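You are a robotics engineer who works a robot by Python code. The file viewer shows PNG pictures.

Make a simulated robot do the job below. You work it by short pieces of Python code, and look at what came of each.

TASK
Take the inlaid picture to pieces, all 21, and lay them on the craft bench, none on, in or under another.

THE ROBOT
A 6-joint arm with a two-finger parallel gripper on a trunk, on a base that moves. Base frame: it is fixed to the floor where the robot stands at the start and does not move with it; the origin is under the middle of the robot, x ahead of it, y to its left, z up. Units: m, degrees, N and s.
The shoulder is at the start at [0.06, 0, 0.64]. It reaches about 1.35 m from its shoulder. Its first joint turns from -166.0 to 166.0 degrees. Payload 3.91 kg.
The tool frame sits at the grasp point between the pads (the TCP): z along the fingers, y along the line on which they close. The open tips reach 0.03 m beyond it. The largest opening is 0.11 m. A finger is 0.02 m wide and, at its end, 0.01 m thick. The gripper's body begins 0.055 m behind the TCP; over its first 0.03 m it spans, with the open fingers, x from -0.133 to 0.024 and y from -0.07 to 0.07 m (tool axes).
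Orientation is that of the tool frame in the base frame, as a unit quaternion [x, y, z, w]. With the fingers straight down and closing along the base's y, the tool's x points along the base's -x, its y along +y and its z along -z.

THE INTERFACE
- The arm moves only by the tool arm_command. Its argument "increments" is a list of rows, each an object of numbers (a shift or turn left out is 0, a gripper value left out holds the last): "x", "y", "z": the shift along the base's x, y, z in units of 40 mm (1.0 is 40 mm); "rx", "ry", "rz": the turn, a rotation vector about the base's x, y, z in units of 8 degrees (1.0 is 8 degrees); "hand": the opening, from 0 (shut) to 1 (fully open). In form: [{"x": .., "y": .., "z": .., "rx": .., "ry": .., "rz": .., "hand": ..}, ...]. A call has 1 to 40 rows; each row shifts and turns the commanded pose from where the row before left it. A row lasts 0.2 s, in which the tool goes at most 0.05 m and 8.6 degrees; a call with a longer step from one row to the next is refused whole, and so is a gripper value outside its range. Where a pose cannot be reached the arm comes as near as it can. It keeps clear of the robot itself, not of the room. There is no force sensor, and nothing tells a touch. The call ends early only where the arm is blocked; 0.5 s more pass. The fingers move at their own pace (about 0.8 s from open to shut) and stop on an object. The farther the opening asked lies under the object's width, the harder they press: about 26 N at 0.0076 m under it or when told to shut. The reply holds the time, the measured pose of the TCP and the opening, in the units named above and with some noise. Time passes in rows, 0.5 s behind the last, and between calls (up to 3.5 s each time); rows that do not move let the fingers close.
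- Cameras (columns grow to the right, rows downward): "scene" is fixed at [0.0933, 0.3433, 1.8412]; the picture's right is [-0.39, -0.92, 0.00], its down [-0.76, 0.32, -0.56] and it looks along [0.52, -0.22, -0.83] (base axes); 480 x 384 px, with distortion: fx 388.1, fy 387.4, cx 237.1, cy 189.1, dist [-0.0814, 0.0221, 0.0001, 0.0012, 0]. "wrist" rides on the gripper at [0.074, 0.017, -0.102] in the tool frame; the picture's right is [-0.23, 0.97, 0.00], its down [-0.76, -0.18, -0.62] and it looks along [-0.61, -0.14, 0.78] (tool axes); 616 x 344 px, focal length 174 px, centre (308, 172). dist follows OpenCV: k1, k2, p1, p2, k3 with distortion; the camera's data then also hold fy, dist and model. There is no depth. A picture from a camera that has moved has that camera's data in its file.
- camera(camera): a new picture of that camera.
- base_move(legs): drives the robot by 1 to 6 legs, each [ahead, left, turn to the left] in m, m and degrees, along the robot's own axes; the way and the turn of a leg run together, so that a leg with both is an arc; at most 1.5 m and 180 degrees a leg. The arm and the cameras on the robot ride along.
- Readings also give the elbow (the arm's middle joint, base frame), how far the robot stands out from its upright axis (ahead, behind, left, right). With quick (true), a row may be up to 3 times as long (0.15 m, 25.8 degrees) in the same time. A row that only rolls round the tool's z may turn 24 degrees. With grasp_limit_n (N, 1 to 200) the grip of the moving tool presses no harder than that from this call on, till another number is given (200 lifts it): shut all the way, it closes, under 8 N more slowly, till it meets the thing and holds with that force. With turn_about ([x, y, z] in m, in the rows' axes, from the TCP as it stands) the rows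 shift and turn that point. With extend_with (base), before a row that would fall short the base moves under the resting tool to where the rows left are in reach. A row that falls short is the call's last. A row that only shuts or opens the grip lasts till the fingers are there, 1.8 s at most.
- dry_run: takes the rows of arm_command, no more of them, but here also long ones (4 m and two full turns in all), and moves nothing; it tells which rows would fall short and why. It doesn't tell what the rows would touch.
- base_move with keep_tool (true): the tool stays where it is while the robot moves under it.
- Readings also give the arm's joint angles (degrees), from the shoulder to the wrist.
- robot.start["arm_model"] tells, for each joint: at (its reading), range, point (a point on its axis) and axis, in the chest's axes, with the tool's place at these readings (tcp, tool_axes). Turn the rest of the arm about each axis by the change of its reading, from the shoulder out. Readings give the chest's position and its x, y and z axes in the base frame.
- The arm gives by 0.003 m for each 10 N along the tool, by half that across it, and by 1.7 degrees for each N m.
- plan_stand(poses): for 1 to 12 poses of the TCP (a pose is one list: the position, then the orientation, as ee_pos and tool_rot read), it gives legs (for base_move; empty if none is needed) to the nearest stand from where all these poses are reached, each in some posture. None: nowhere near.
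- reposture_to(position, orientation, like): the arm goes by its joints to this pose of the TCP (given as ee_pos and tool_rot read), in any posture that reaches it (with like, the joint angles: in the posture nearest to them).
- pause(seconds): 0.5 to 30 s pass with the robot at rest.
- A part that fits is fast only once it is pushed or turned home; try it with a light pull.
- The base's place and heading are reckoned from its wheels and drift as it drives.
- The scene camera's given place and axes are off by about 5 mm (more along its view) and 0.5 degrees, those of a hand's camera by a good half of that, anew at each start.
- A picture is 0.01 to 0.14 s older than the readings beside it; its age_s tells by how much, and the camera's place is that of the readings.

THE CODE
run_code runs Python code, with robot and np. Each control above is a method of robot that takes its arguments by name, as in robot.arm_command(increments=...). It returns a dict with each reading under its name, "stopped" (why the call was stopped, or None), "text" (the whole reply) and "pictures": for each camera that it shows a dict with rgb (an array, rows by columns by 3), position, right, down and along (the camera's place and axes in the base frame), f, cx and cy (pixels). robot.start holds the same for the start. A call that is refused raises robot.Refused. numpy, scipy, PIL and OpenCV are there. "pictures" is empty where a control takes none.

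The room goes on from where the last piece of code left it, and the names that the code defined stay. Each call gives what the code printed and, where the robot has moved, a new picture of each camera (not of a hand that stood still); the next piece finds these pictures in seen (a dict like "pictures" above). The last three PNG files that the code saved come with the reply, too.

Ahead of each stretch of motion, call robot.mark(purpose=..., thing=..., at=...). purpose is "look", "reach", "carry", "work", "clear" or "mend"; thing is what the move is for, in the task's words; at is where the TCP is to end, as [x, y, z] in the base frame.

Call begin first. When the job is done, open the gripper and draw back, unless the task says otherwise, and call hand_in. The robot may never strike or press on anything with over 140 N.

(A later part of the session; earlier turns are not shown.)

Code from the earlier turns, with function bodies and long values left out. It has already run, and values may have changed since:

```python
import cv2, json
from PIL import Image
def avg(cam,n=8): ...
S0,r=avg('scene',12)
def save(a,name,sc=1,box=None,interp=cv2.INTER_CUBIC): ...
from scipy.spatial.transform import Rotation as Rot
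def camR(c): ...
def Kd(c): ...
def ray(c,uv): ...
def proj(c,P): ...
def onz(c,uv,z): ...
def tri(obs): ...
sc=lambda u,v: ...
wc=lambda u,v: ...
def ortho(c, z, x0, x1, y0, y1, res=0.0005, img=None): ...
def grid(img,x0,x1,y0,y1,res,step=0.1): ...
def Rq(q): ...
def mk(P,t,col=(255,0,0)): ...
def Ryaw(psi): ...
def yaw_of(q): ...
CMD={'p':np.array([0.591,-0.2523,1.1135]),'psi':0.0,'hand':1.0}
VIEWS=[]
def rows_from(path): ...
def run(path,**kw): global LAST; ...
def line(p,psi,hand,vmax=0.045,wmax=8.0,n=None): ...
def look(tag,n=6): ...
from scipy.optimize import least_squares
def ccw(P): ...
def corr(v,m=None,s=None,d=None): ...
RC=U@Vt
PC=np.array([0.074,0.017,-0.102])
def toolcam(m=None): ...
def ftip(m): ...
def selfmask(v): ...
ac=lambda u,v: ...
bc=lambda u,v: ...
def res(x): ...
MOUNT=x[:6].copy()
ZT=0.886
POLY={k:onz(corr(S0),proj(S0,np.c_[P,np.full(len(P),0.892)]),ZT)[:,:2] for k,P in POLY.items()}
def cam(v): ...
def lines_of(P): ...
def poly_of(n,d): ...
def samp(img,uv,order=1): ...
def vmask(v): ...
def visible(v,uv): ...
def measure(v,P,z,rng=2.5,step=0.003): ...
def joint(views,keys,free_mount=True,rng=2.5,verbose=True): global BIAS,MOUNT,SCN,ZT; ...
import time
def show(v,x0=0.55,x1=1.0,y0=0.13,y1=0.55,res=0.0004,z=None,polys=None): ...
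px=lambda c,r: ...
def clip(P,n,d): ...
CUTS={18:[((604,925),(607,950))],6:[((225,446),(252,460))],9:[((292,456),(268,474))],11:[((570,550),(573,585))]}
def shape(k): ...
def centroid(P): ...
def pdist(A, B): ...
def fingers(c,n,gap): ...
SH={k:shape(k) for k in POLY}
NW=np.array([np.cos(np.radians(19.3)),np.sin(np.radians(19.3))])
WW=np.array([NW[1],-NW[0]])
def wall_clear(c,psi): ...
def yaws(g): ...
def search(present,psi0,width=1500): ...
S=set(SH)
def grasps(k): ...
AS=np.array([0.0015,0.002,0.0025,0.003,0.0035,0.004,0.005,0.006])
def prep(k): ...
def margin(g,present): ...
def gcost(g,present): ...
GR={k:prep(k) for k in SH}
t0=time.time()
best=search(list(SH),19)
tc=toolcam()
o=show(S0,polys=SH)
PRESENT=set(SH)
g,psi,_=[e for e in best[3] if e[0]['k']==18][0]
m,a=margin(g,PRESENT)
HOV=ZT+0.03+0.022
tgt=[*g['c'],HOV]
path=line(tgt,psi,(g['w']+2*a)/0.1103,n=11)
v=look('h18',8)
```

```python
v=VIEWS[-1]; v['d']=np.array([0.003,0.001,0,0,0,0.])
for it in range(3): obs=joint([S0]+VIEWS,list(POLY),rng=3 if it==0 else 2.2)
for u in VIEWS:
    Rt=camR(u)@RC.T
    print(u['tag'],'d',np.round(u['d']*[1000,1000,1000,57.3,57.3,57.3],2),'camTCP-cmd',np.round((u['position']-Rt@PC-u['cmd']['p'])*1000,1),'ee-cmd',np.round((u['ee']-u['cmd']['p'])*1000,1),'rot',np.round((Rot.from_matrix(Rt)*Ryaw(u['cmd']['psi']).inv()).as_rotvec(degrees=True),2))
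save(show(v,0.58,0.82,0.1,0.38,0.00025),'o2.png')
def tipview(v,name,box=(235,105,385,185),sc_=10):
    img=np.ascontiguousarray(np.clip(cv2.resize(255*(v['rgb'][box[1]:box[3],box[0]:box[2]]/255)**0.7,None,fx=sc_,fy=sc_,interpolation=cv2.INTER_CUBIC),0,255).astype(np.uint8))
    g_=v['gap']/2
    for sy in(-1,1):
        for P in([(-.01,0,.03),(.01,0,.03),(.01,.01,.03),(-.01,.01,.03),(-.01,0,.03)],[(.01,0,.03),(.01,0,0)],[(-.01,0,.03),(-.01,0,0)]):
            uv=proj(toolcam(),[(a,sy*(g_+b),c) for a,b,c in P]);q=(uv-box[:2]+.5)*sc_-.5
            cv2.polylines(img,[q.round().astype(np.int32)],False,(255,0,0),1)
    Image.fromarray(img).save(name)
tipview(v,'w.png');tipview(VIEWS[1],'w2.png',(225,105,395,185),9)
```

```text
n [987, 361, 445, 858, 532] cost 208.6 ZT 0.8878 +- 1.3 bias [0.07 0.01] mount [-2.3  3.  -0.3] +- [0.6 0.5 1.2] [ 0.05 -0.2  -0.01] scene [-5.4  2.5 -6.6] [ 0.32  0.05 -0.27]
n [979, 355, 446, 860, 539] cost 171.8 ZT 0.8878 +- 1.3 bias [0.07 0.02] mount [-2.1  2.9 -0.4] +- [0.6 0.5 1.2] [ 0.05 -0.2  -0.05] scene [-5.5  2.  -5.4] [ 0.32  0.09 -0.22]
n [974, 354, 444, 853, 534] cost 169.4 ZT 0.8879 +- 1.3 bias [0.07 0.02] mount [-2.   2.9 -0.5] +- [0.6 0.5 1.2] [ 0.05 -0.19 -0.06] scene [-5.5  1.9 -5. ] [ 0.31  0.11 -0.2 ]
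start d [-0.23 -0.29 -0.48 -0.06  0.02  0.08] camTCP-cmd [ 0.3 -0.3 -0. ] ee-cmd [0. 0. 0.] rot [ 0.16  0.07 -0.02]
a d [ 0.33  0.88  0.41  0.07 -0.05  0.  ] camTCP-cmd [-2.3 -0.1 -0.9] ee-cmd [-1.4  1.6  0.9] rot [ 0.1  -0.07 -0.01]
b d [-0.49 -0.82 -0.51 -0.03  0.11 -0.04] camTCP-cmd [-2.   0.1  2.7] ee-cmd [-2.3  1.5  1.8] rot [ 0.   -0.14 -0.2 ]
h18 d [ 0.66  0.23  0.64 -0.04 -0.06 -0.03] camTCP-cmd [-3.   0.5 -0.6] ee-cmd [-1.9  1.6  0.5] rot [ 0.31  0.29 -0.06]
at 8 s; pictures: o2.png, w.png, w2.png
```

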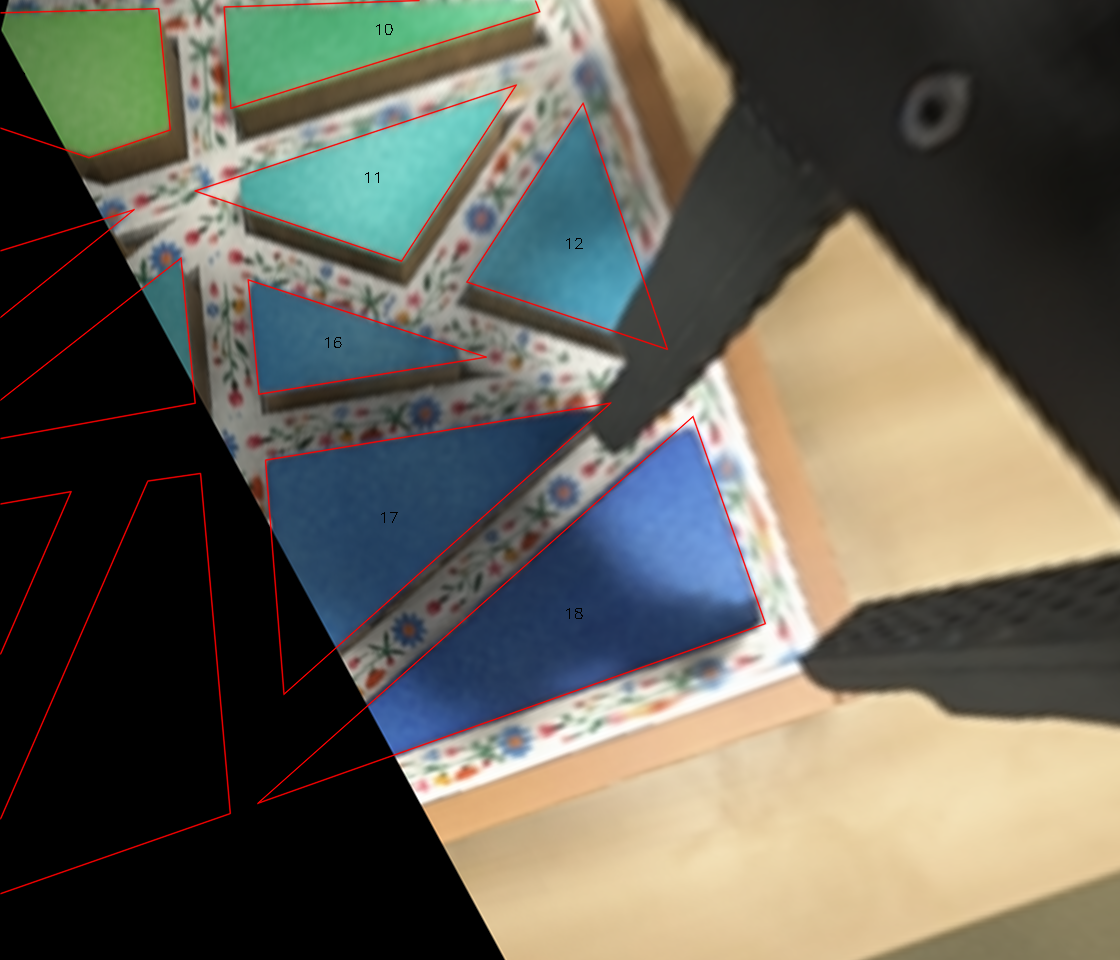

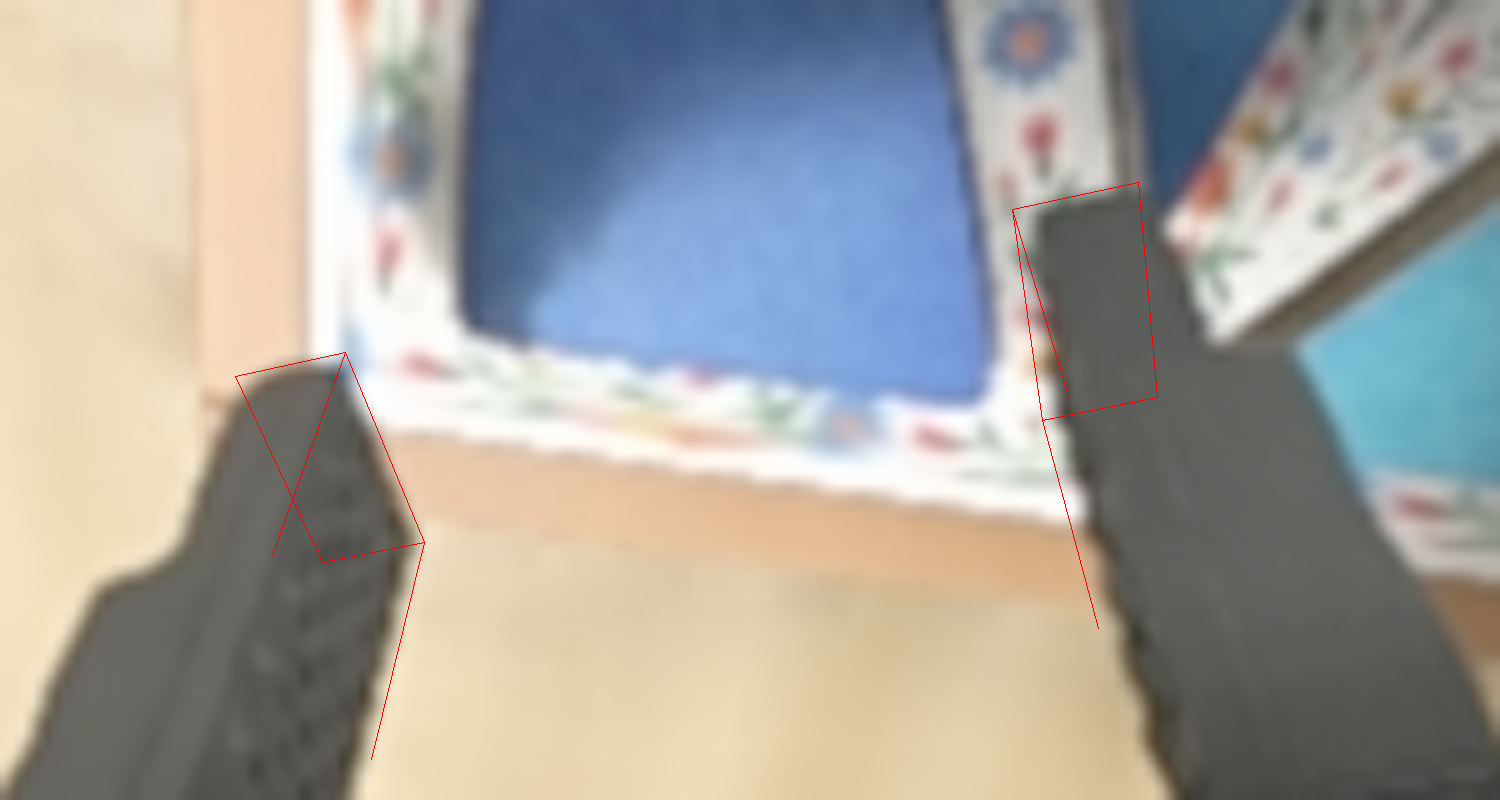

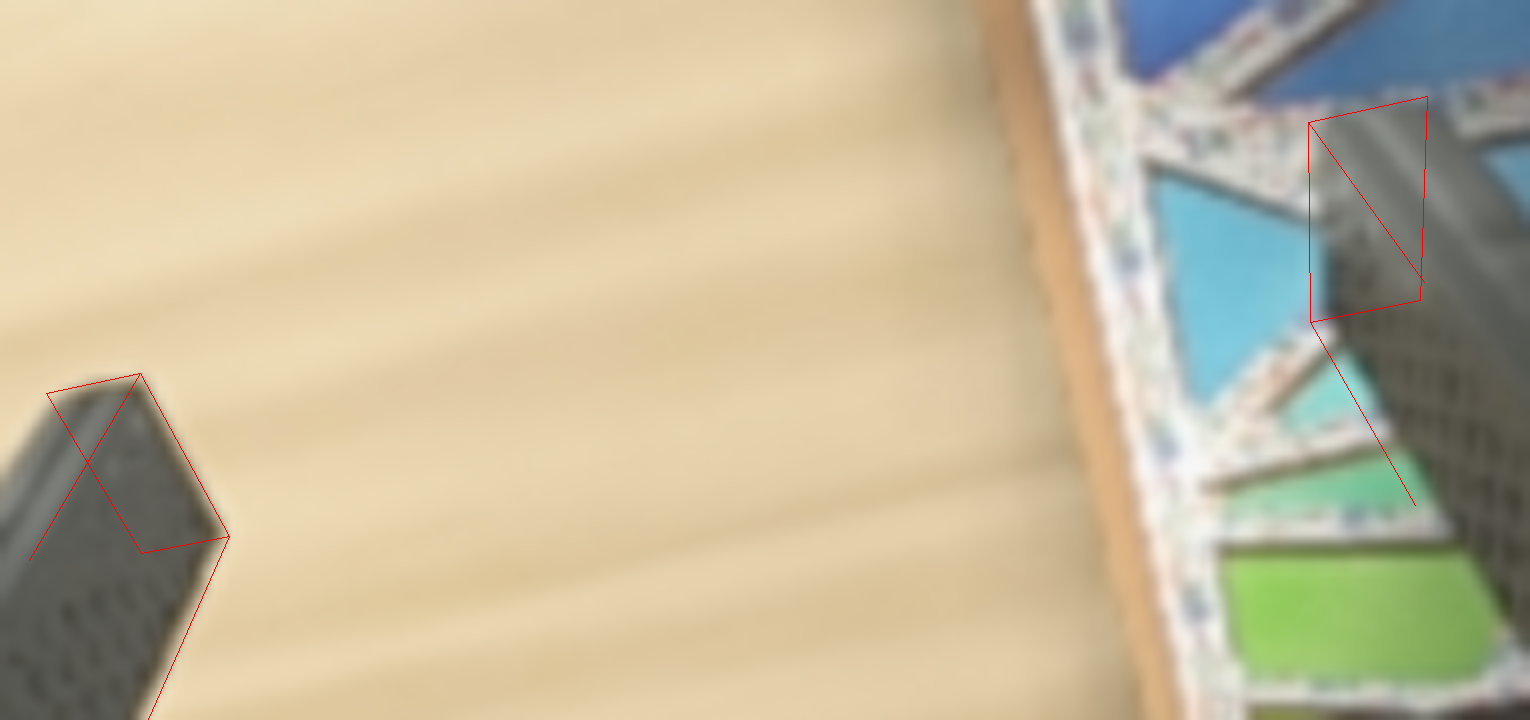

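```python
CUTS[16]=[((711,655),(711,680))]
def true_tool(v):
    c=cam(v);Rt=camR(c)@RC.T@Rot.from_rotvec(MOUNT[3:]).as_matrix().T
    p=c['position']-Rt@(PC+MOUNT[:3])
    tip=p+Rt@np.array([0,0.0003,0.03])
    return tip,yaw_of(Rot.from_matrix(Rt).as_quat())
def regrasp(g0):
    k=g0['k']
    for j in POLY: SH[j]=shape(j)
    G=[g for g in prep(k) if g['n']@g0['n']>0.99 and g['kind'][0]==g0['kind'][0]]
    return min(G,key=lambda g:gcost(g,PRESENT)[0]+np.linalg.norm(g['c']-g0['c'])*100)
def near(psi,ref): return psi+180*np.round((ref-psi)/180)
def gyaw(g,ref): return near(np.degrees(np.arctan2(g['n'][1],g['n'][0]))+90,ref)
g=regrasp(g);tip,ps=true_tool(v);m,a=margin(g,PRESENT)
DEPTH=0.006
dlt=np.array([*g['c'],ZT-DEPTH])-tip;dpsi=gyaw(g,ps)-ps
print('w',g['w'],'m,a',m,a,'off',g['off'],'dlt',np.round(dlt*1000,1),'dpsi',dpsi,'open',CMD['hand']*0.1103,g['w']+2*a)
p0=CMD['p'].copy();s1=CMD['psi']+dpsi;h=CMD['hand']
path=[(p0+dlt*[.7,.7,.2],CMD['psi']+0.7*dpsi,h),(p0+dlt*[1,1,.48],s1,h),(p0+dlt*[1,1,.72],s1,h),(p0+dlt*[1,1,.9],s1,h),(p0+dlt,s1,h)]
robot.mark(purpose='reach',thing='dark blue piece',at=[float(x) for x in p0+dlt])
r=run(path)
v=look('d18',6);v['gone']=set()
tipview(v,'w.png')
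```

```text
w 0.05073301818125331 m,a 0.00305934577883231 0.0031000000000000003 off 0 dlt [  0.8  -0.5 -27.3] dpsi 0.08485221173539514 open 0.05713222107779538 0.056933018181253306
t=9.0 pos=[0.6831, 0.2051, 0.9133] err_mm=[-2.3  0.4  1.5] yaw=-48.3/-48.3 gap=0.0568 stopped=None
at 9 s; pictures: scene, wrist, w.png
```

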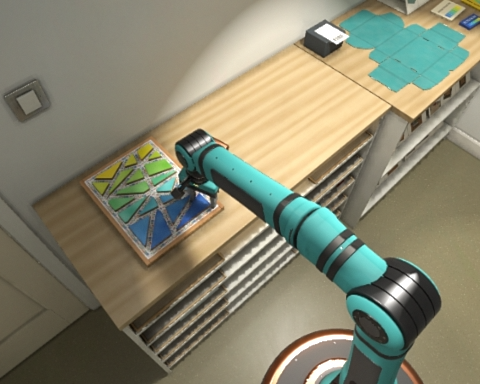

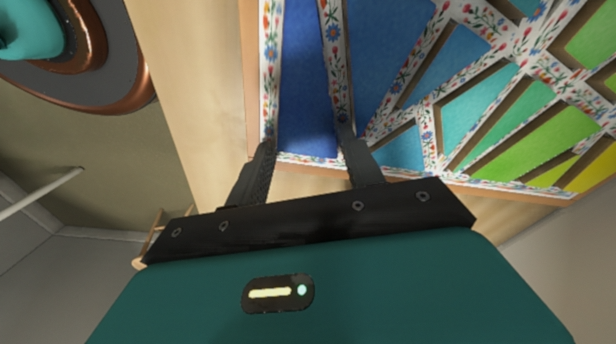

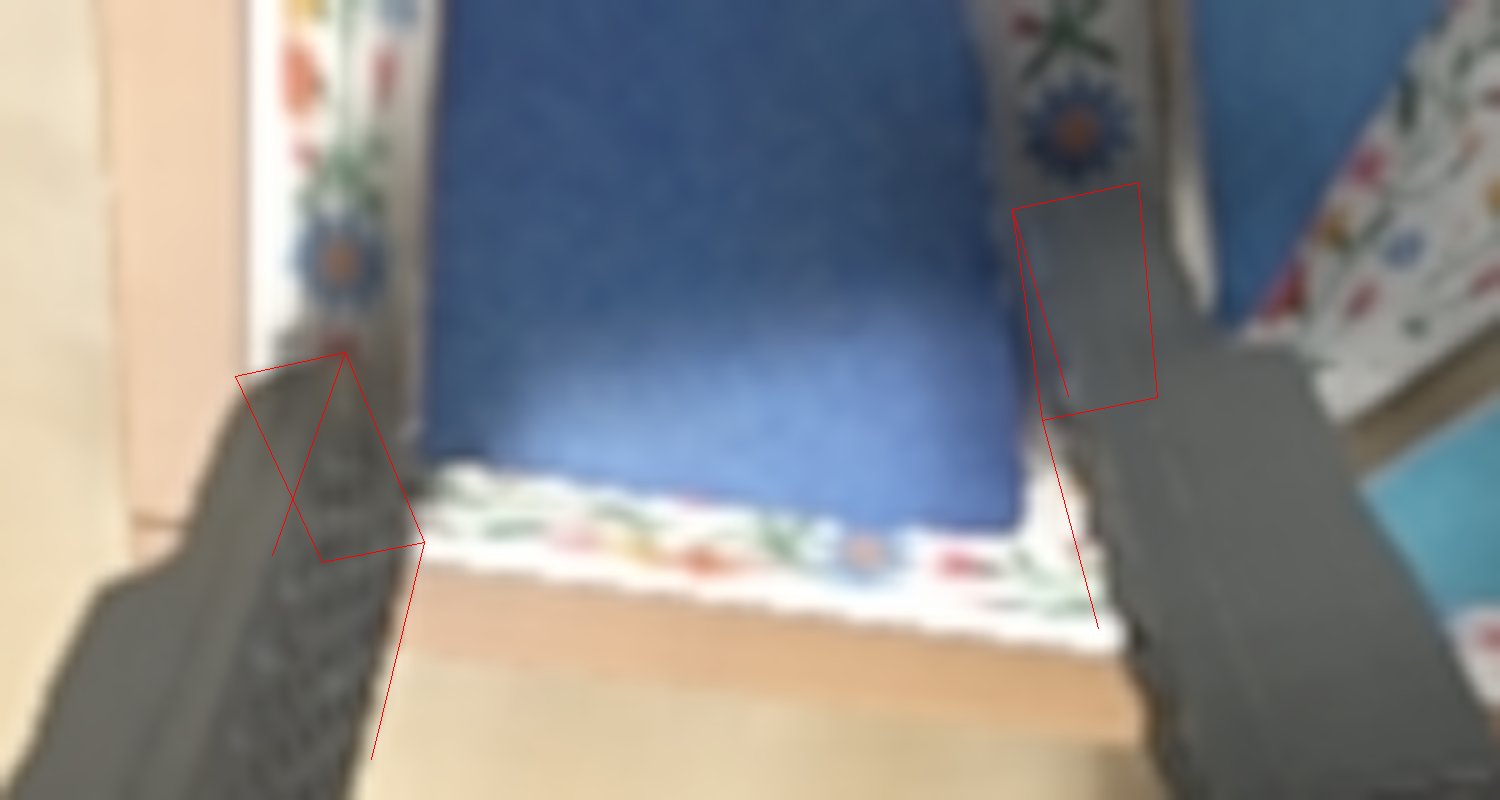

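```python
def locate(v,keys,rng=3,its=3,prior=(0.003,0.004)):
    # fit only this view's pose to the known outlines
    v.setdefault('d',np.zeros(6))
    for it in range(its):
        E=[];N=[];D=[]
        for k in keys:
            e=measure(v,POLY[k],ZT,rng if it==0 else 2.2);n,d=lines_of(POLY[k]);i=e[:,0].astype(int);E.append(e);N.append(n[i]);D.append(d[i])
        E=np.vstack(E);N=np.vstack(N);D=np.concatenate(D)
        def res(d):
            X=onz(corr(v,d=d),E[:,1:3],ZT)[:,:2];q=((X*N).sum(1)-D)*E[:,3]/0.3
            return np.r_[np.sign(q)*np.sqrt(2*(np.sqrt(1+q*q)-1))*0.6,d[:3]/prior[0],d[3:]/prior[1]]
        f=least_squares(res,v['d'],x_scale=0.001);v['d']=f.x
    print('located n',len(E),'cost',round(f.cost,1),'d',np.round(v['d']*[1000,1000,1000,57.3,57.3,57.3],2))
locate(v,PRESENT);tip,ps=true_tool(v);print(np.round((tip-[*g['c'],ZT])*1000,1),ps-gyaw(g,ps))
p0=CMD['p'].copy();s1=CMD['psi'];ZG=p0[2]
robot.mark(purpose='reach',thing='dark blue piece',at=[float(x) for x in p0])
r=run([(p0,s1,0.0)])
v=look('c18',4);v['gone']={18};tipview(v,'w.png')
if r['finger_gap']>g['w']-0.006:
    robot.mark(purpose='carry',thing='dark blue piece',at=[float(x) for x in p0+[0,0,0.04]])
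    r=run([(p0+[0,0,z],s1,0.0) for z in(0.004,0.012,0.026,0.04)])
    v=look('l18',6);v['gone']={18};save(v['rgb'],'w2.png',4,(120,0,500,220))
```

```text
located n 447 cost 47.5 d [-0.02 -0.14  1.28  0.07  0.05 -0.08]
[-0.  -1.2 -5. ] 0.00575829106841752
t=10.0 pos=[0.6821, 0.2054, 0.9149] err_mm=[-3.3  0.7  3.1] yaw=-48.3/-48.3 gap=0.0494 stopped=None
t=11.3 pos=[0.6822, 0.2069, 0.9537] err_mm=[-3.2  2.2  1.9] yaw=-48.4/-48.3 gap=0.0494 stopped=None
at 11 s; pictures: scene, wrist, w.png, w2.png
```

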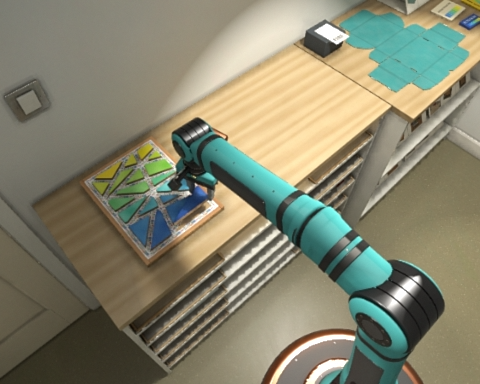

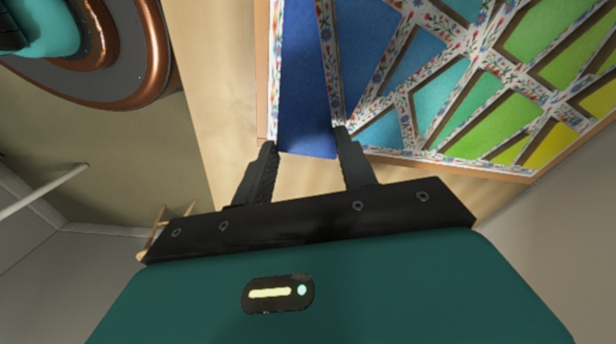

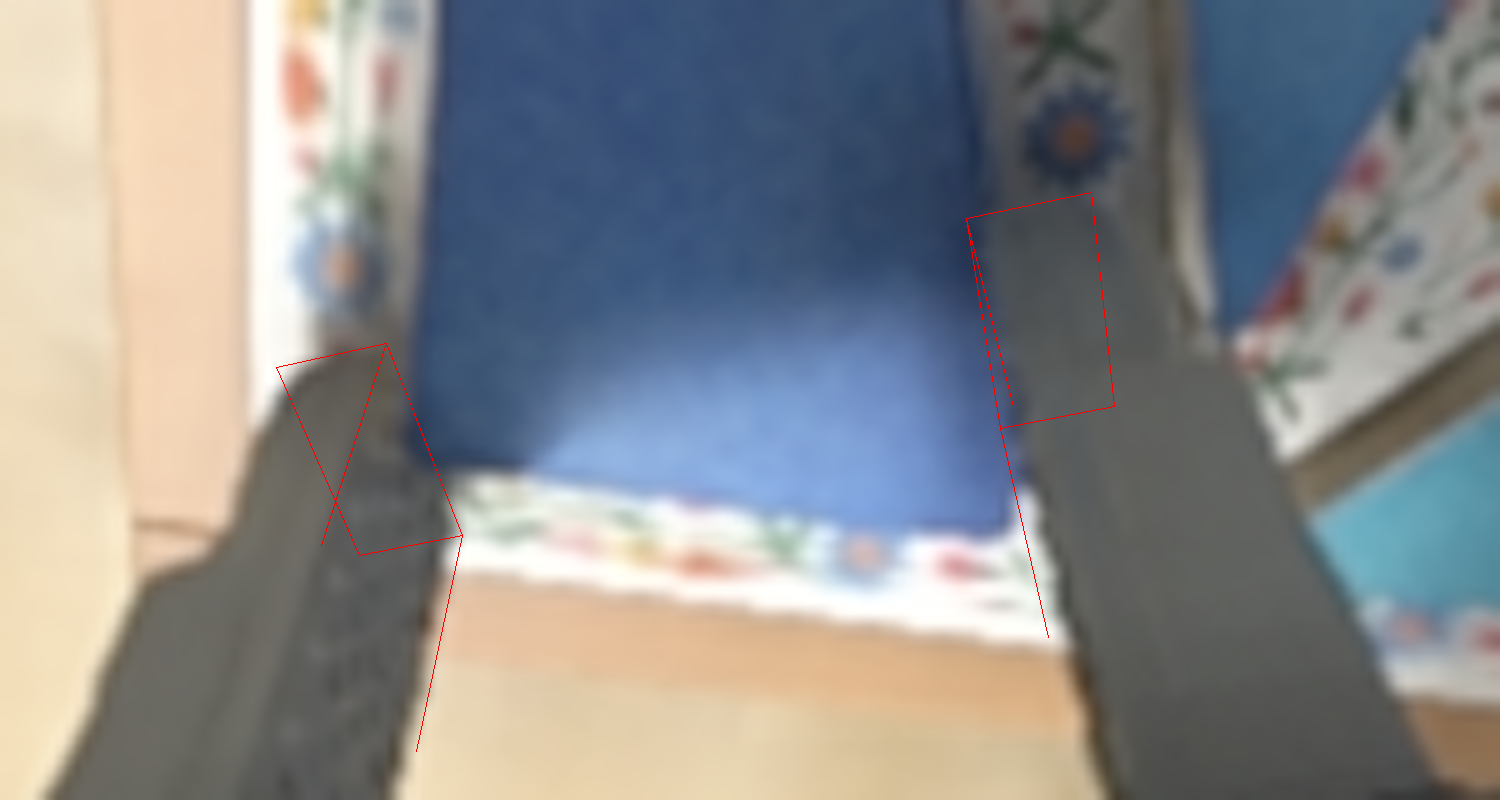

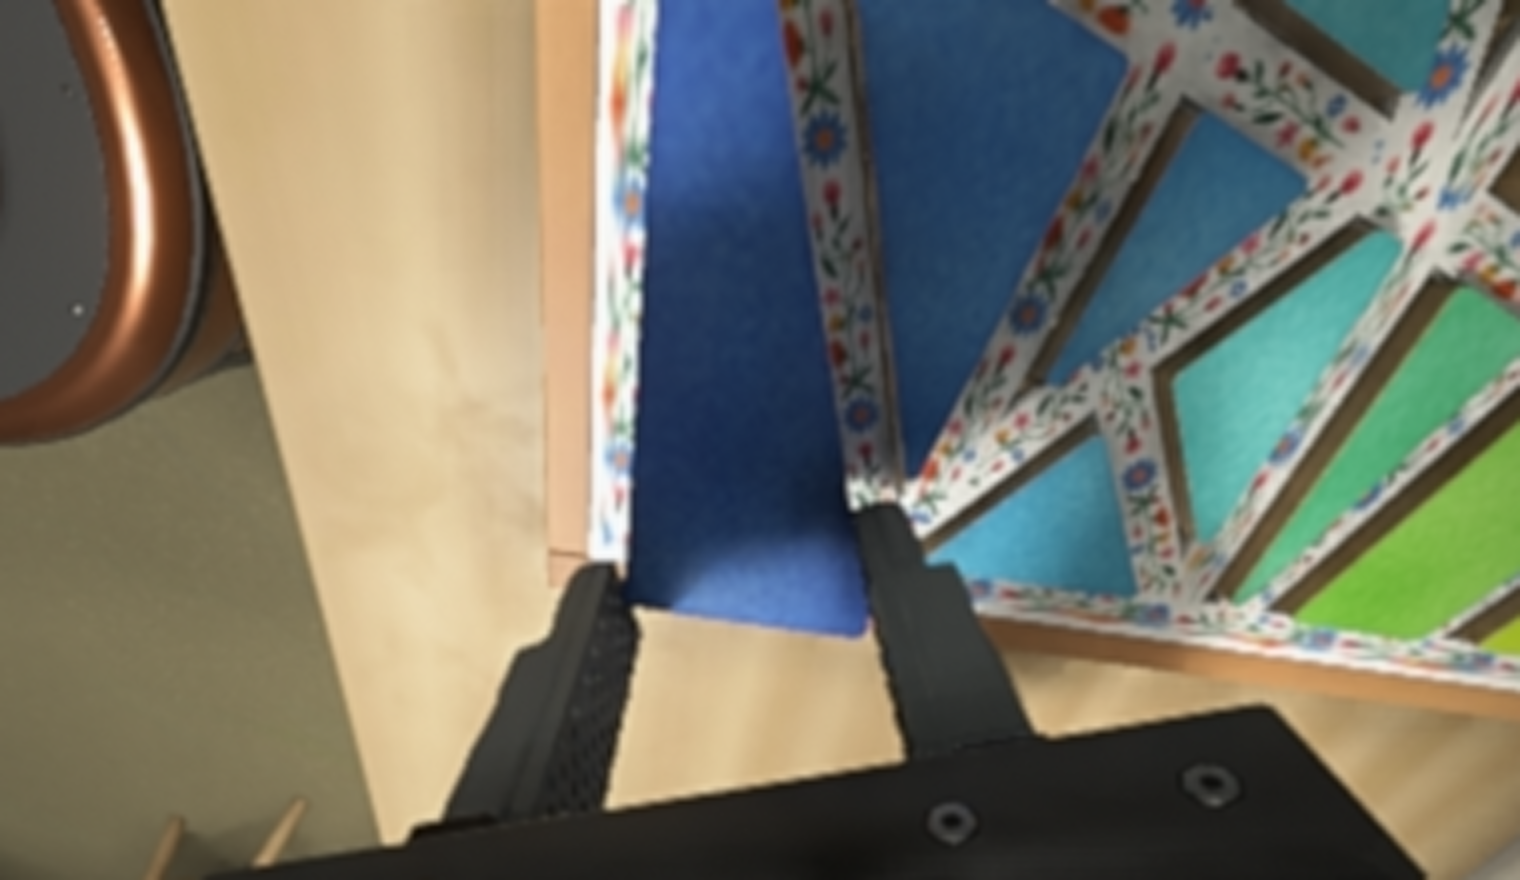

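```python
S1,_=avg('scene',10)
save(S1['rgb'],'s.png',14,(140,165,235,245))
PRESENT.discard(18)
vl=VIEWS[-1];vc=VIEWS[-2]
locate(vc,PRESENT);locate(vl,PRESENT)
for u in(VIEWS[-3],vc,vl): print(u['tag'],np.round(true_tool(u)[0]-u['cmd']['p']+[0,0,0.03],4))
def held(v,k,P0):
    # pose of the held tile's top relative to where it was (shift and tilt), from its edges
    c=cam(v);dz=true_tool(v)[0][2]-(ZT-0.005)
    x=np.array([0,0,dz,0,0,0]);cen=P0.mean(0);n,d=lines_of(P0)
    e=measure(v,P0,ZT+dz,4);i=e[:,0].astype(int);r_=ray(c,e[:,1:3])
    def res(x):
        R=Rot.from_rotvec(x[3:]).as_matrix();o=np.r_[cen,ZT]+x[:3]
        cp=R.T@(c['position']-o);rr=r_@R;X=(cp+rr*(-cp[2]/rr[:,2])[:,None])[:,:2]+cen
        return np.r_[((X*n[i]).sum(1)-d[i])*e[:,3]/0.3,x[3:]/0.1]
    f=least_squares(res,x,loss='soft_l1',x_scale=0.001);print(len(e),np.bincount(i),np.round(f.x*[1000,1000,1000,57.3,57.3,57.3],1),'dz',round(dz*1000,1))
held(vc,18,POLY[18]);held(vl,18,POLY[18])
# height of the flowered ground: photo-consistency between views
def plane_scan(va,vb,box,zs,maskfn,res=0.0005):
    out=[]
    x0,x1,y0,y1=box
    X,Y=np.meshgrid(np.arange(x1,x0,-res),np.arange(y1,y0,-res),indexing='ij')
    M0=maskfn(X,Y)
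    for z in zs:
        P=np.stack([X[M0],Y[M0],np.full(M0.sum(),z)],-1)
        ua=proj(cam(va),P);ub=proj(cam(vb),P);ok=visible(va,ua)&visible(vb,ub)
        a=samp(va['rgb'],ua[ok]);b=samp(vb['rgb'],ub[ok]);a=a/a.sum(1)[:,None];b=b/b.sum(1)[:,None]
        a-=a.mean(0);b-=b.mean(0);out.append((a*b).sum()/np.sqrt((a*a).sum()*(b*b).sum()))
    return np.array(out),ok.sum()
def lat(X,Y):
    P=np.stack([X,Y],-1);M=np.ones(X.shape,bool)
    for k in POLY:
        n,d=lines_of(SH[k]);M&=(P@n.T-d).max(-1)>0.004
    return M&(P@WW<0.05)&(P@NW>0.675)
zs=np.arange(0.872,0.888,0.001)
for a,b in((2,3),(1,3),(1,2),(2,4),(3,4)):
    s_,n_=plane_scan(VIEWS[a],VIEWS[b],(0.6,0.8,0.15,0.42),zs,lat);print(a,b,n_,zs[s_.argmax()].round(4),np.round(s_,2))
```

```text
located n 393 cost 35.8 d [-0.12  0.7  -0.03  0.04  0.02 -0.2 ]
located n 504 cost 40.4 d [-0.87  0.74 -0.5  -0.02 -0.08 -0.18]
d18 [-0.0022 -0.0002  0.0011]
c18 [-0.0025  0.0003  0.0014]
l18 [-0.0019  0.0013  0.0014]
59 [13 21 25] [-1.   1.2  0.6 -2.4 -1.6  0.3] dz 0.2
57 [13 21 23] [ 0.4 -0.2 40.8  2.9  1.2 -0.2] dz 40.3
2 3 22467 0.877 [0.81 0.82 0.83 0.83 0.84 0.84 0.84 0.83 0.82 0.81 0.79 0.78 0.76 0.73
 0.7  0.65 0.61]
1 3 8965 0.883 [0.02 0.04 0.07 0.1  0.15 0.22 0.3  0.39 0.47 0.55 0.59 0.61 0.59 0.55
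 0.51 0.45 0.39]
1 2 31118 0.884 [0.29 0.31 0.34 0.37 0.4  0.43 0.47 0.51 0.56 0.62 0.68 0.73 0.75 0.74
 0.71 0.67 0.63]
2 4 20223 0.879 [0.7  0.72 0.74 0.75 0.76 0.78 0.79 0.8  0.79 0.78 0.76 0.72 0.68 0.63
 0.56 0.5  0.45]
3 4 20197 0.881 [0.91 0.92 0.92 0.93 0.93 0.94 0.95 0.95 0.96 0.96 0.96 0.96 0.94 0.92
 0.9  0.89 0.88]
at 11 s; pictures: s.png
```

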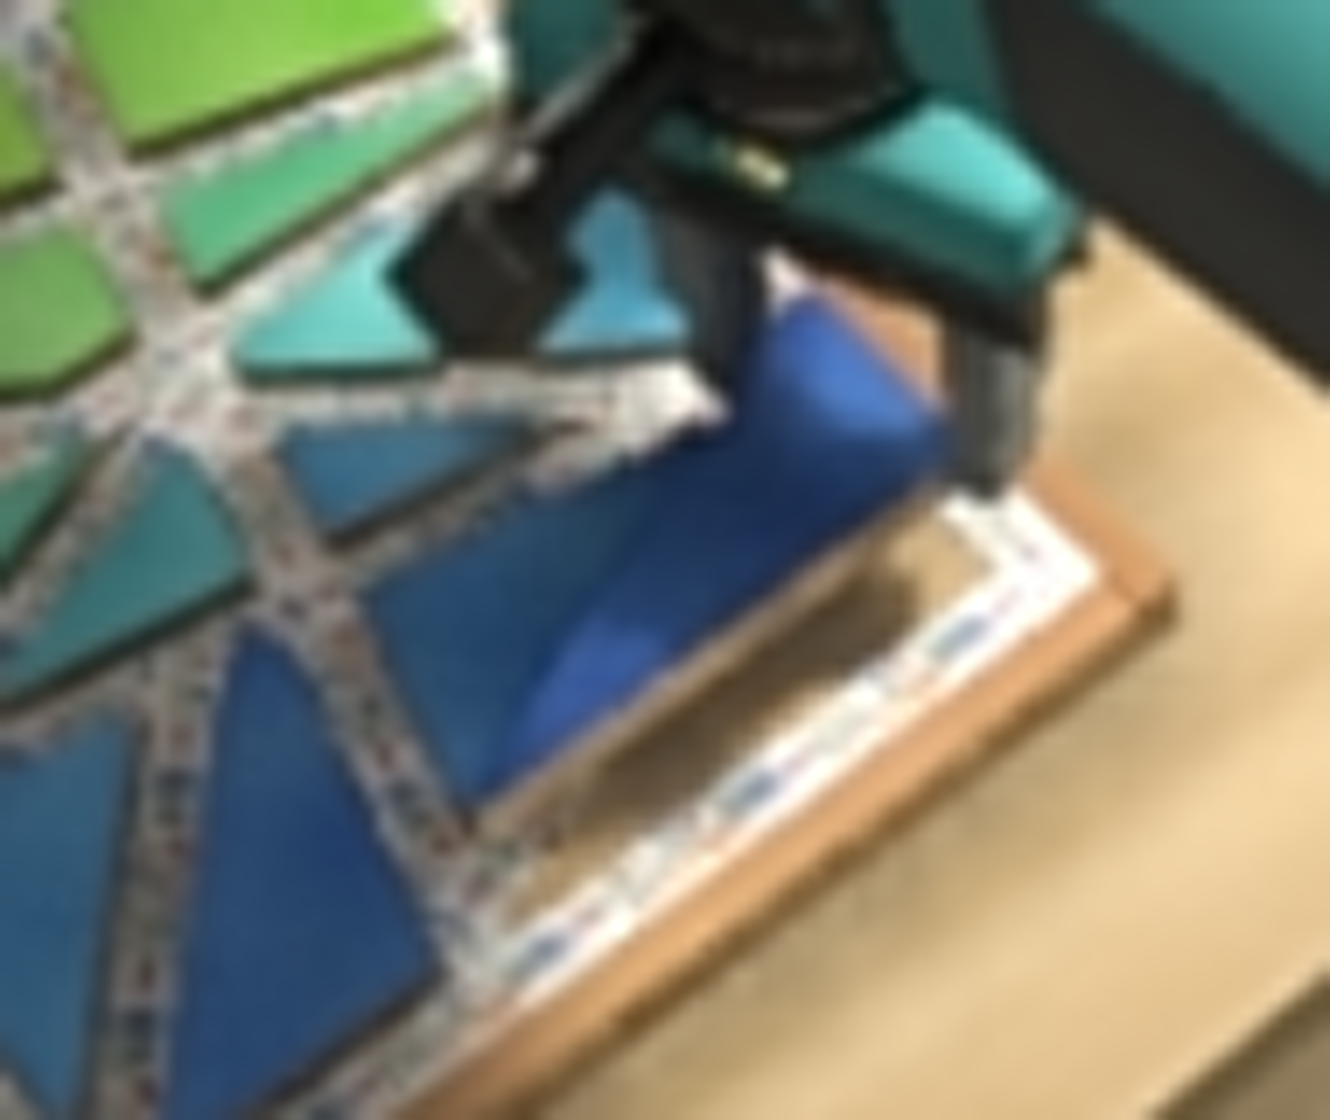

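```python
def side_profile(v,a,b,ztop,hs=np.arange(-0.003,0.022,0.0005)):
    t=np.linspace(0.25,0.75,25)[:,None];X=a+(b-a)*t;c=cam(v)
    return hs,np.array([samp(v['rgb'],proj(c,np.c_[X,np.full(len(X),ztop-h)])).mean(0) for h in hs])
for vi in(4,6,3):
  v=VIEWS[vi]
  for k in(10,8,11,12,16):
    P=POLY[k];n,d=lines_of(P);c=cam(v)['position']
    i=np.argmax((n@c[:2]-d)*(np.linalg.norm(np.roll(P,-1,0)-P,axis=1)>0.03))
    hs,pr=side_profile(v,P[i],P[(i+1)%len(P)],ZT)
    L=pr.sum(1);j0=np.argmin(np.abs(hs-0.004));hi=L[hs>0.004].max();j=j0+np.argmax(L[j0:]>(L[j0]+hi)/2)
    print(v['tag'],k,'tan',round((n[i]@c[:2]-d[i])/(c[2]-ZT),2),'step mm',round(hs[j]*1000,1))
S1['d']=np.zeros(6)
def held2(vs,P0,dz):
    cen=P0.mean(0);n,d=lines_of(P0);ob=[]
    for v in vs:
        e=measure(v,P0,ZT+dz,3);ob.append((cam(v),e))
    def res(x):
        R=Rot.from_rotvec(x[3:]).as_matrix();o=np.r_[cen,ZT]+x[:3];r=[]
        for c,e in ob:
            i=e[:,0].astype(int);cp=R.T@(c['position']-o);rr=ray(c,e[:,1:3])@R;X=(cp+rr*(-cp[2]/rr[:,2])[:,None])[:,:2]+cen
            r.append(((X*n[i]).sum(1)-d[i])*e[:,3]/0.3)
        return np.r_[np.concatenate(r),x[3:]/0.1]
    f=least_squares(res,np.array([0,0,dz,0,0,0]),loss='soft_l1',x_scale=0.001);print([len(e) for c,e in ob],np.round(f.x*[1000,1000,1000,57.3,57.3,57.3],1));return f.x
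xh=held2([vl,S1],POLY[18],0.0403)
P=POLY[18];n,d=lines_of(P);i=np.argmin(n@NW)
hs,pr=side_profile(S1,P[i]+xh[:2],P[(i+1)%3]+xh[:2],ZT+xh[2],np.arange(-0.008,0.03,0.002))
for h,c_ in zip(hs,pr): print(round(h*1000),np.round(c_))
save(show(VIEWS[4],0.7,0.95,0.13,0.42,0.00025,polys={}),'o2.png')
```

```text
d18 10 tan 1.18 step mm 9.5
d18 8 tan 1.44 step mm 8.5
d18 11 tan 0.75 step mm 10.0
d18 12 tan 0.75 step mm 11.0
d18 16 tan 0.6 step mm 11.5
l18 10 tan 0.9 step mm 10.0
l18 8 tan 1.1 step mm 8.5
l18 11 tan 0.58 step mm 10.5
l18 12 tan 0.58 step mm 10.5
l18 16 tan 0.46 step mm 12.0
h18 10 tan 0.98 step mm 10.0
h18 8 tan 1.2 step mm 8.5
h18 11 tan 0.63 step mm 10.5
h18 12 tan 0.63 step mm 10.5
h18 16 tan 0.5 step mm 12.0
[57, 66] [ 0.2  0.4 40.3  0.8  1.5 -0. ]
-8 [ 46.  65. 104.]
-6 [ 51.  66. 101.]
-4 [60. 70. 99.]
-2 [74. 78. 99.]
0 [ 91.  90. 102.]
2 [108. 102. 106.]
4 [124. 113. 108.]
6 [134. 119. 107.]
8 [137. 120. 103.]
10 [135. 116.  95.]
12 [127. 107.  84.]
14 [115.  96.  72.]
16 [103.  84.  61.]
18 [94. 76. 54.]
20 [88. 71. 50.]
22 [86. 70. 50.]
24 [86. 71. 51.]
26 [88. 72. 53.]
28 [89. 74. 55.]
at 11 s; pictures: o2.png
```

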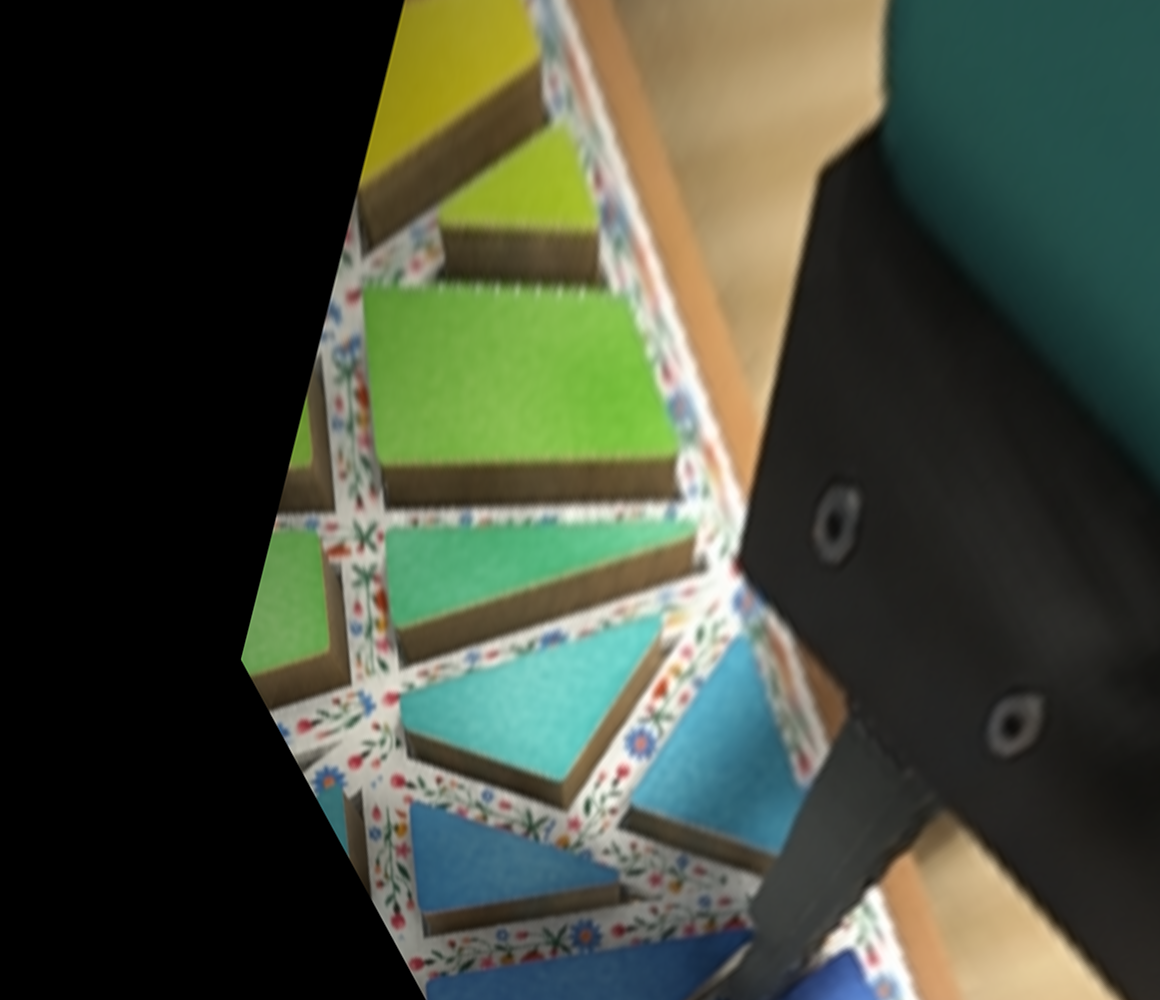

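```python
def edge_u(v,z,ws,u0=0.574):
    us=u0+np.arange(-0.03,0.03,0.0002);c=cam(v);out=[]
    for w in ws:
        P=us[:,None]*NW+w*WW;uv=proj(c,np.c_[P,np.full(len(us),z)])
        if not visible(v,uv).all(): continue
        L=samp(v['rgb'],uv)[:,0];from scipy.ndimage import gaussian_filter1d as gf
        G=gf(L,4,order=1);j=G.argmax();out.append((w,us[j]))
    return np.array(out).reshape(-1,2)
for v in [S0]+VIEWS[:5]+[VIEWS[6]]:
    ws=np.arange(-0.05,0.35,0.01) if v['tag'] in('S0','start','a') else np.arange(-0.05,0.15,0.005)
    o=[]
    for z in(0.858,0.862,0.866,0.870):
        e=edge_u(v,z,ws)
        if len(e)>4:
            pf=np.polyfit(e[:,0],e[:,1],1);ok=np.abs(np.polyval(pf,e[:,0])-e[:,1])<0.002
            pf=np.polyfit(e[ok,0],e[ok,1],1) if ok.sum()>3 else pf
            o.append((round(np.polyval(pf,0.08)*1000,1),round(pf[0],4),int(ok.sum())))
    print(v['tag'],o)
def bench(X,Y):
    P=np.stack([X,Y],-1);return (P@WW>0.12)&(P@NW>0.6)&(P@NW<0.95)&(P@WW<0.5)
from scipy.ndimage import gaussian_filter as gfil
def hp_ortho(v,z):
    U,W=np.meshgrid(np.arange(0.6,0.95,0.001),np.arange(0.11,0.45,0.001),indexing='ij')
    P=U[...,None]*NW+W[...,None]*WW;uv=proj(cam(v),np.c_[P.reshape(-1,2),np.full(U.size,z)]);ok=visible(v,uv).reshape(U.shape)
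    L=np.log(samp(v['rgb'],np.nan_to_num(uv))[:,2]+5).reshape(U.shape);o=ok*1.0
    return (gfil(L*o,1.5)/(gfil(o,1.5)+1e-6)-gfil(L*o,10)/(gfil(o,10)+1e-6)),gfil(o,5)>0.99
zs=np.arange(0.854,0.876,0.002)
for a,b in((VIEWS[0],VIEWS[1]),(VIEWS[0],VIEWS[2]),(S0,VIEWS[1]),(S0,VIEWS[2]),(S0,VIEWS[3]),(VIEWS[1],VIEWS[3]),(VIEWS[0],VIEWS[3])):
    s_=[]
    for z in zs:
        A,ma=hp_ortho(a,z);B,mb=hp_ortho(b,z);m_=ma&mb;s_.append(np.corrcoef(A[m_],B[m_])[0,1])
    print(a['tag'],b['tag'],zs[np.argmax(s_)].round(3),np.round(s_,2))
```

```text
S0 [(np.float64(581.8), np.float64(0.0044), 40), (np.float64(580.3), np.float64(0.0045), 40), (np.float64(578.7), np.float64(0.0045), 40), (np.float64(577.1), np.float64(0.0045), 40)]
start [(np.float64(581.7), np.float64(0.0045), 20), (np.float64(579.8), np.float64(0.0051), 20), (np.float64(577.6), np.float64(0.0066), 20), (np.float64(575.8), np.float64(0.0055), 20)]
a [(np.float64(584.1), np.float64(-0.0013), 20), (np.float64(584.3), np.float64(-0.0019), 20), (np.float64(584.5), np.float64(-0.0015), 20), (np.float64(584.7), np.float64(-0.0018), 20)]
b []
h18 [(np.float64(582.0), np.float64(-0.0008), 20), (np.float64(584.6), np.float64(0.0002), 33), (np.float64(587.3), np.float64(0.0006), 26), (np.float64(589.9), np.float64(-0.0003), 21)]
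d18 [(np.float64(582.0), np.float64(0.0), 8), (np.float64(585.1), np.float64(-0.0029), 7), (np.float64(587.5), np.float64(0.0544), 10), (np.float64(591.2), np.float64(0.0), 9)]
l18 [(np.float64(582.0), np.float64(0.0003), 36), (np.float64(584.4), np.float64(0.0002), 36), (np.float64(586.9), np.float64(-0.0), 36), (np.float64(589.4), np.float64(-0.0002), 36)]
start a 0.858 [0.8  0.82 0.83 0.82 0.8  0.75 0.68 0.6  0.5  0.39 0.28 0.17]
start b 0.858 [ 0.7   0.77  0.81  0.81  0.77  0.69  0.57  0.43  0.28  0.12 -0.04 -0.19]
S0 a 0.856 [0.89 0.9  0.9  0.89 0.88 0.87 0.85 0.83 0.81 0.78 0.75 0.72]
S0 b 0.858 [0.87 0.9  0.91 0.91 0.9  0.87 0.83 0.78 0.72 0.66 0.59 0.52]
S0 h18 0.858 [0.93 0.96 0.97 0.97 0.95 0.92 0.89 0.83 0.74 0.69 0.71 0.65]
a h18 0.86 [0.96 0.97 0.98 0.98 0.97 0.96 0.94 0.92 0.9  0.87 0.83 0.66]
start h18 0.858 [ 0.85  0.93  0.97  0.96  0.9   0.81  0.69  0.52  0.27  0.07 -0.    0.2 ]
at 11 s; pictures: none, as the robot has not moved
```

```python
from scipy.ndimage import distance_transform_edt as edt
ZB=0.858;TH=0.013;DWALL=1.0726
CUTS[2]=[((593,250),(593,275))]
for j in POLY: SH[j]=shape(j)
GR={k:prep(k) for k in PRESENT}
best=search(list(PRESENT),-48);print(best[0])
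PLAN=list(best[3])
def rot2(a): a=np.radians(a);return np.array([[np.cos(a),-np.sin(a)],[np.sin(a),np.cos(a)]])
def dense(P,s=0.004):
    return np.vstack([a+(b-a)*np.linspace(0,1,int(np.linalg.norm(b-a)/s)+2)[:,None] for a,b in zip(P,np.roll(P,-1,0))]+[P.mean(0)[None]])
UW=np.array([NW,WW]).T
def spot(g,psi,psi_next,placed,gap=0.022):
    occ=np.zeros((600,900),np.uint8)  # u 0.55.., w -0.05..
    for P in placed.values(): cv2.fillPoly(occ,[((P@UW-[0.55,-0.05])*1000)[:,::-1].round().astype(np.int32)],1)
    D=edt(occ==0)/1000 if placed else np.ones(occ.shape)
    C=np.stack(np.meshgrid(np.arange(0.60,0.99,0.004),np.arange(0.10,0.56,0.004),indexing='ij'),-1).reshape(-1,2)
    bst=None
    for f in(0.5,0.35,0.65,0.2,0.8):
        ps=psi+(psi_next-psi)*f;R=rot2(ps-psi)
        Pq=(dense(SH[g['k']])-g['c'])@R.T@UW;Fq=np.vstack([dense(F_) for F_ in fingers(np.zeros(2),R@g['n'],g['w']+0.014)])@UW
        ok=(C[:,0]+Pq[:,0].min()>0.612)&(C[:,1]+Pq[:,1].min()>0.105)&(C[:,1]+Fq[:,1].min()>0.085)&(C[:,1]+Pq[:,1].max()<0.53)&(C[:,0]+Pq[:,0].max()<1.02)
        ok&=C[:,0]<wall_clear(np.zeros(2),ps)-0.04
        ok&=np.linalg.norm(C@UW.T-[0.06,0],axis=1)<0.99
        c_=C[ok]
        def mn(Q): I=((c_[:,None]+Q-[0.55,-0.05])*1000).round().astype(int);return D[I[...,0],I[...,1]].min(1)
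        c_=c_[(mn(Pq)>gap)&(mn(Fq)>0.007)]
        if not len(c_): continue
        cost=np.linalg.norm(c_-g['c']@UW,axis=1)+0.7*(c_[:,1]+Pq[:,1].max())+abs(f-0.5)*0.04*min(abs(psi_next-psi)/40,2);j=cost.argmin()
        if bst is None or cost[j]<bst[0]: bst=(cost[j],UW@c_[j],ps,(SH[g['k']]-g['c'])@R.T+UW@c_[j])
    return bst[1:]
PLACED={};sim={}
seq=[(g,CMD['psi'],3)]+PLAN
for i,(g_,p_,m_) in enumerate(seq):
    c_,ps,P=spot(g_,p_,seq[i+1][1] if i+1<len(seq) else p_,sim);sim[g_['k']]=P
    print(g_['k'],g_['kind'],'w',round(g_['w']*1000,1),'psi',round(p_),'m',round(m_,1),'arm',round(g_['arm']*1000),'off',round(g_['off']*1000,1),'wall',round(wall_clear(g_['c'],p_)*1000),'->',np.round(c_,3),round(ps))
save(show(S0,0.45,1.25,-0.45,0.65,0.001,z=ZB,polys=sim),'o1.png')
```

```text
37.193216821523784
18 v90 w 50.7 psi -48 m 3 arm 34 off 0 wall 244 -> [0.741 0.039] -28
20 v104 w 52.1 psi -24 m 3.2 arm -13 off 0 wall 221 -> [0.785 0.105] -36
17 v95 w 46.8 psi -48 m 4.8 arm 18 off 5.0 wall 212 -> [0.87  0.165] -62
9 v143 w 36.8 psi -88 m 2.6 arm 21 off 0 wall 120 -> [0.934 0.141] -98
16 v86 w 26.4 psi -108 m 3.2 arm -13 off 0 wall 173 -> [0.653 0.047] -108
13 v92 w 42.4 psi -108 m 5.2 arm -16 off -5.0 wall 90 -> [0.964 0.092] -90
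11 v104 w 32.8 psi -72 m 3.1 arm 0 off 0 wall 181 -> [0.807 0.02 ] -61
14 v90 w 38.6 psi -51 m 4.0 arm 24 off -2.5 wall 136 -> [0.9   0.057] -53
7 v87 w 33.4 psi -56 m 2.7 arm 11 off 0 wall 55 -> [ 0.711 -0.022] -40
19 v81 w 55.8 psi -23 m 6.0 arm -8 off 0 wall 158 -> [ 0.784 -0.035] 10
12 v76 w 42.0 psi 19 m 6.0 arm 0 off 0 wall 145 -> [ 0.872 -0.021] 20
8 v94 w 72.9 psi 21 m 5.5 arm 9 off 0 wall 43 -> [ 0.993 -0.051] 90
10 v88 w 24.7 psi 107 m 6.0 arm 26 off 0 wall 131 -> [ 0.688 -0.064] 116
1 v105 w 35.3 psi 125 m 3.2 arm 13 off 0 wall 14 -> [ 0.918 -0.068] 125
2 v69 w 27.8 psi 125 m 6.0 arm 9 off 0 wall 54 -> [ 0.852 -0.109] 127
15 v95 w 30.7 psi 128 m 6.0 arm 12 off 0 wall 196 -> [ 0.774 -0.14 ] 134
6 e13 w 23.1 psi 139 m 2.9 arm 0 off 0 wall 56 -> [ 1.011 -0.129] 139
5 v48 w 53.3 psi 140 m 6.0 arm -5 off 0 wall 30 -> [ 0.863 -0.151] 125
4 v110 w 36.3 psi 110 m 6.0 arm -8 off 0 wall 20 -> [ 0.916 -0.171] 122
3 v83 w 33.5 psi 135 m 6.0 arm 1 off 0 wall 24 -> [ 0.739 -0.186] 135
at 11 s; pictures: o1.png
```

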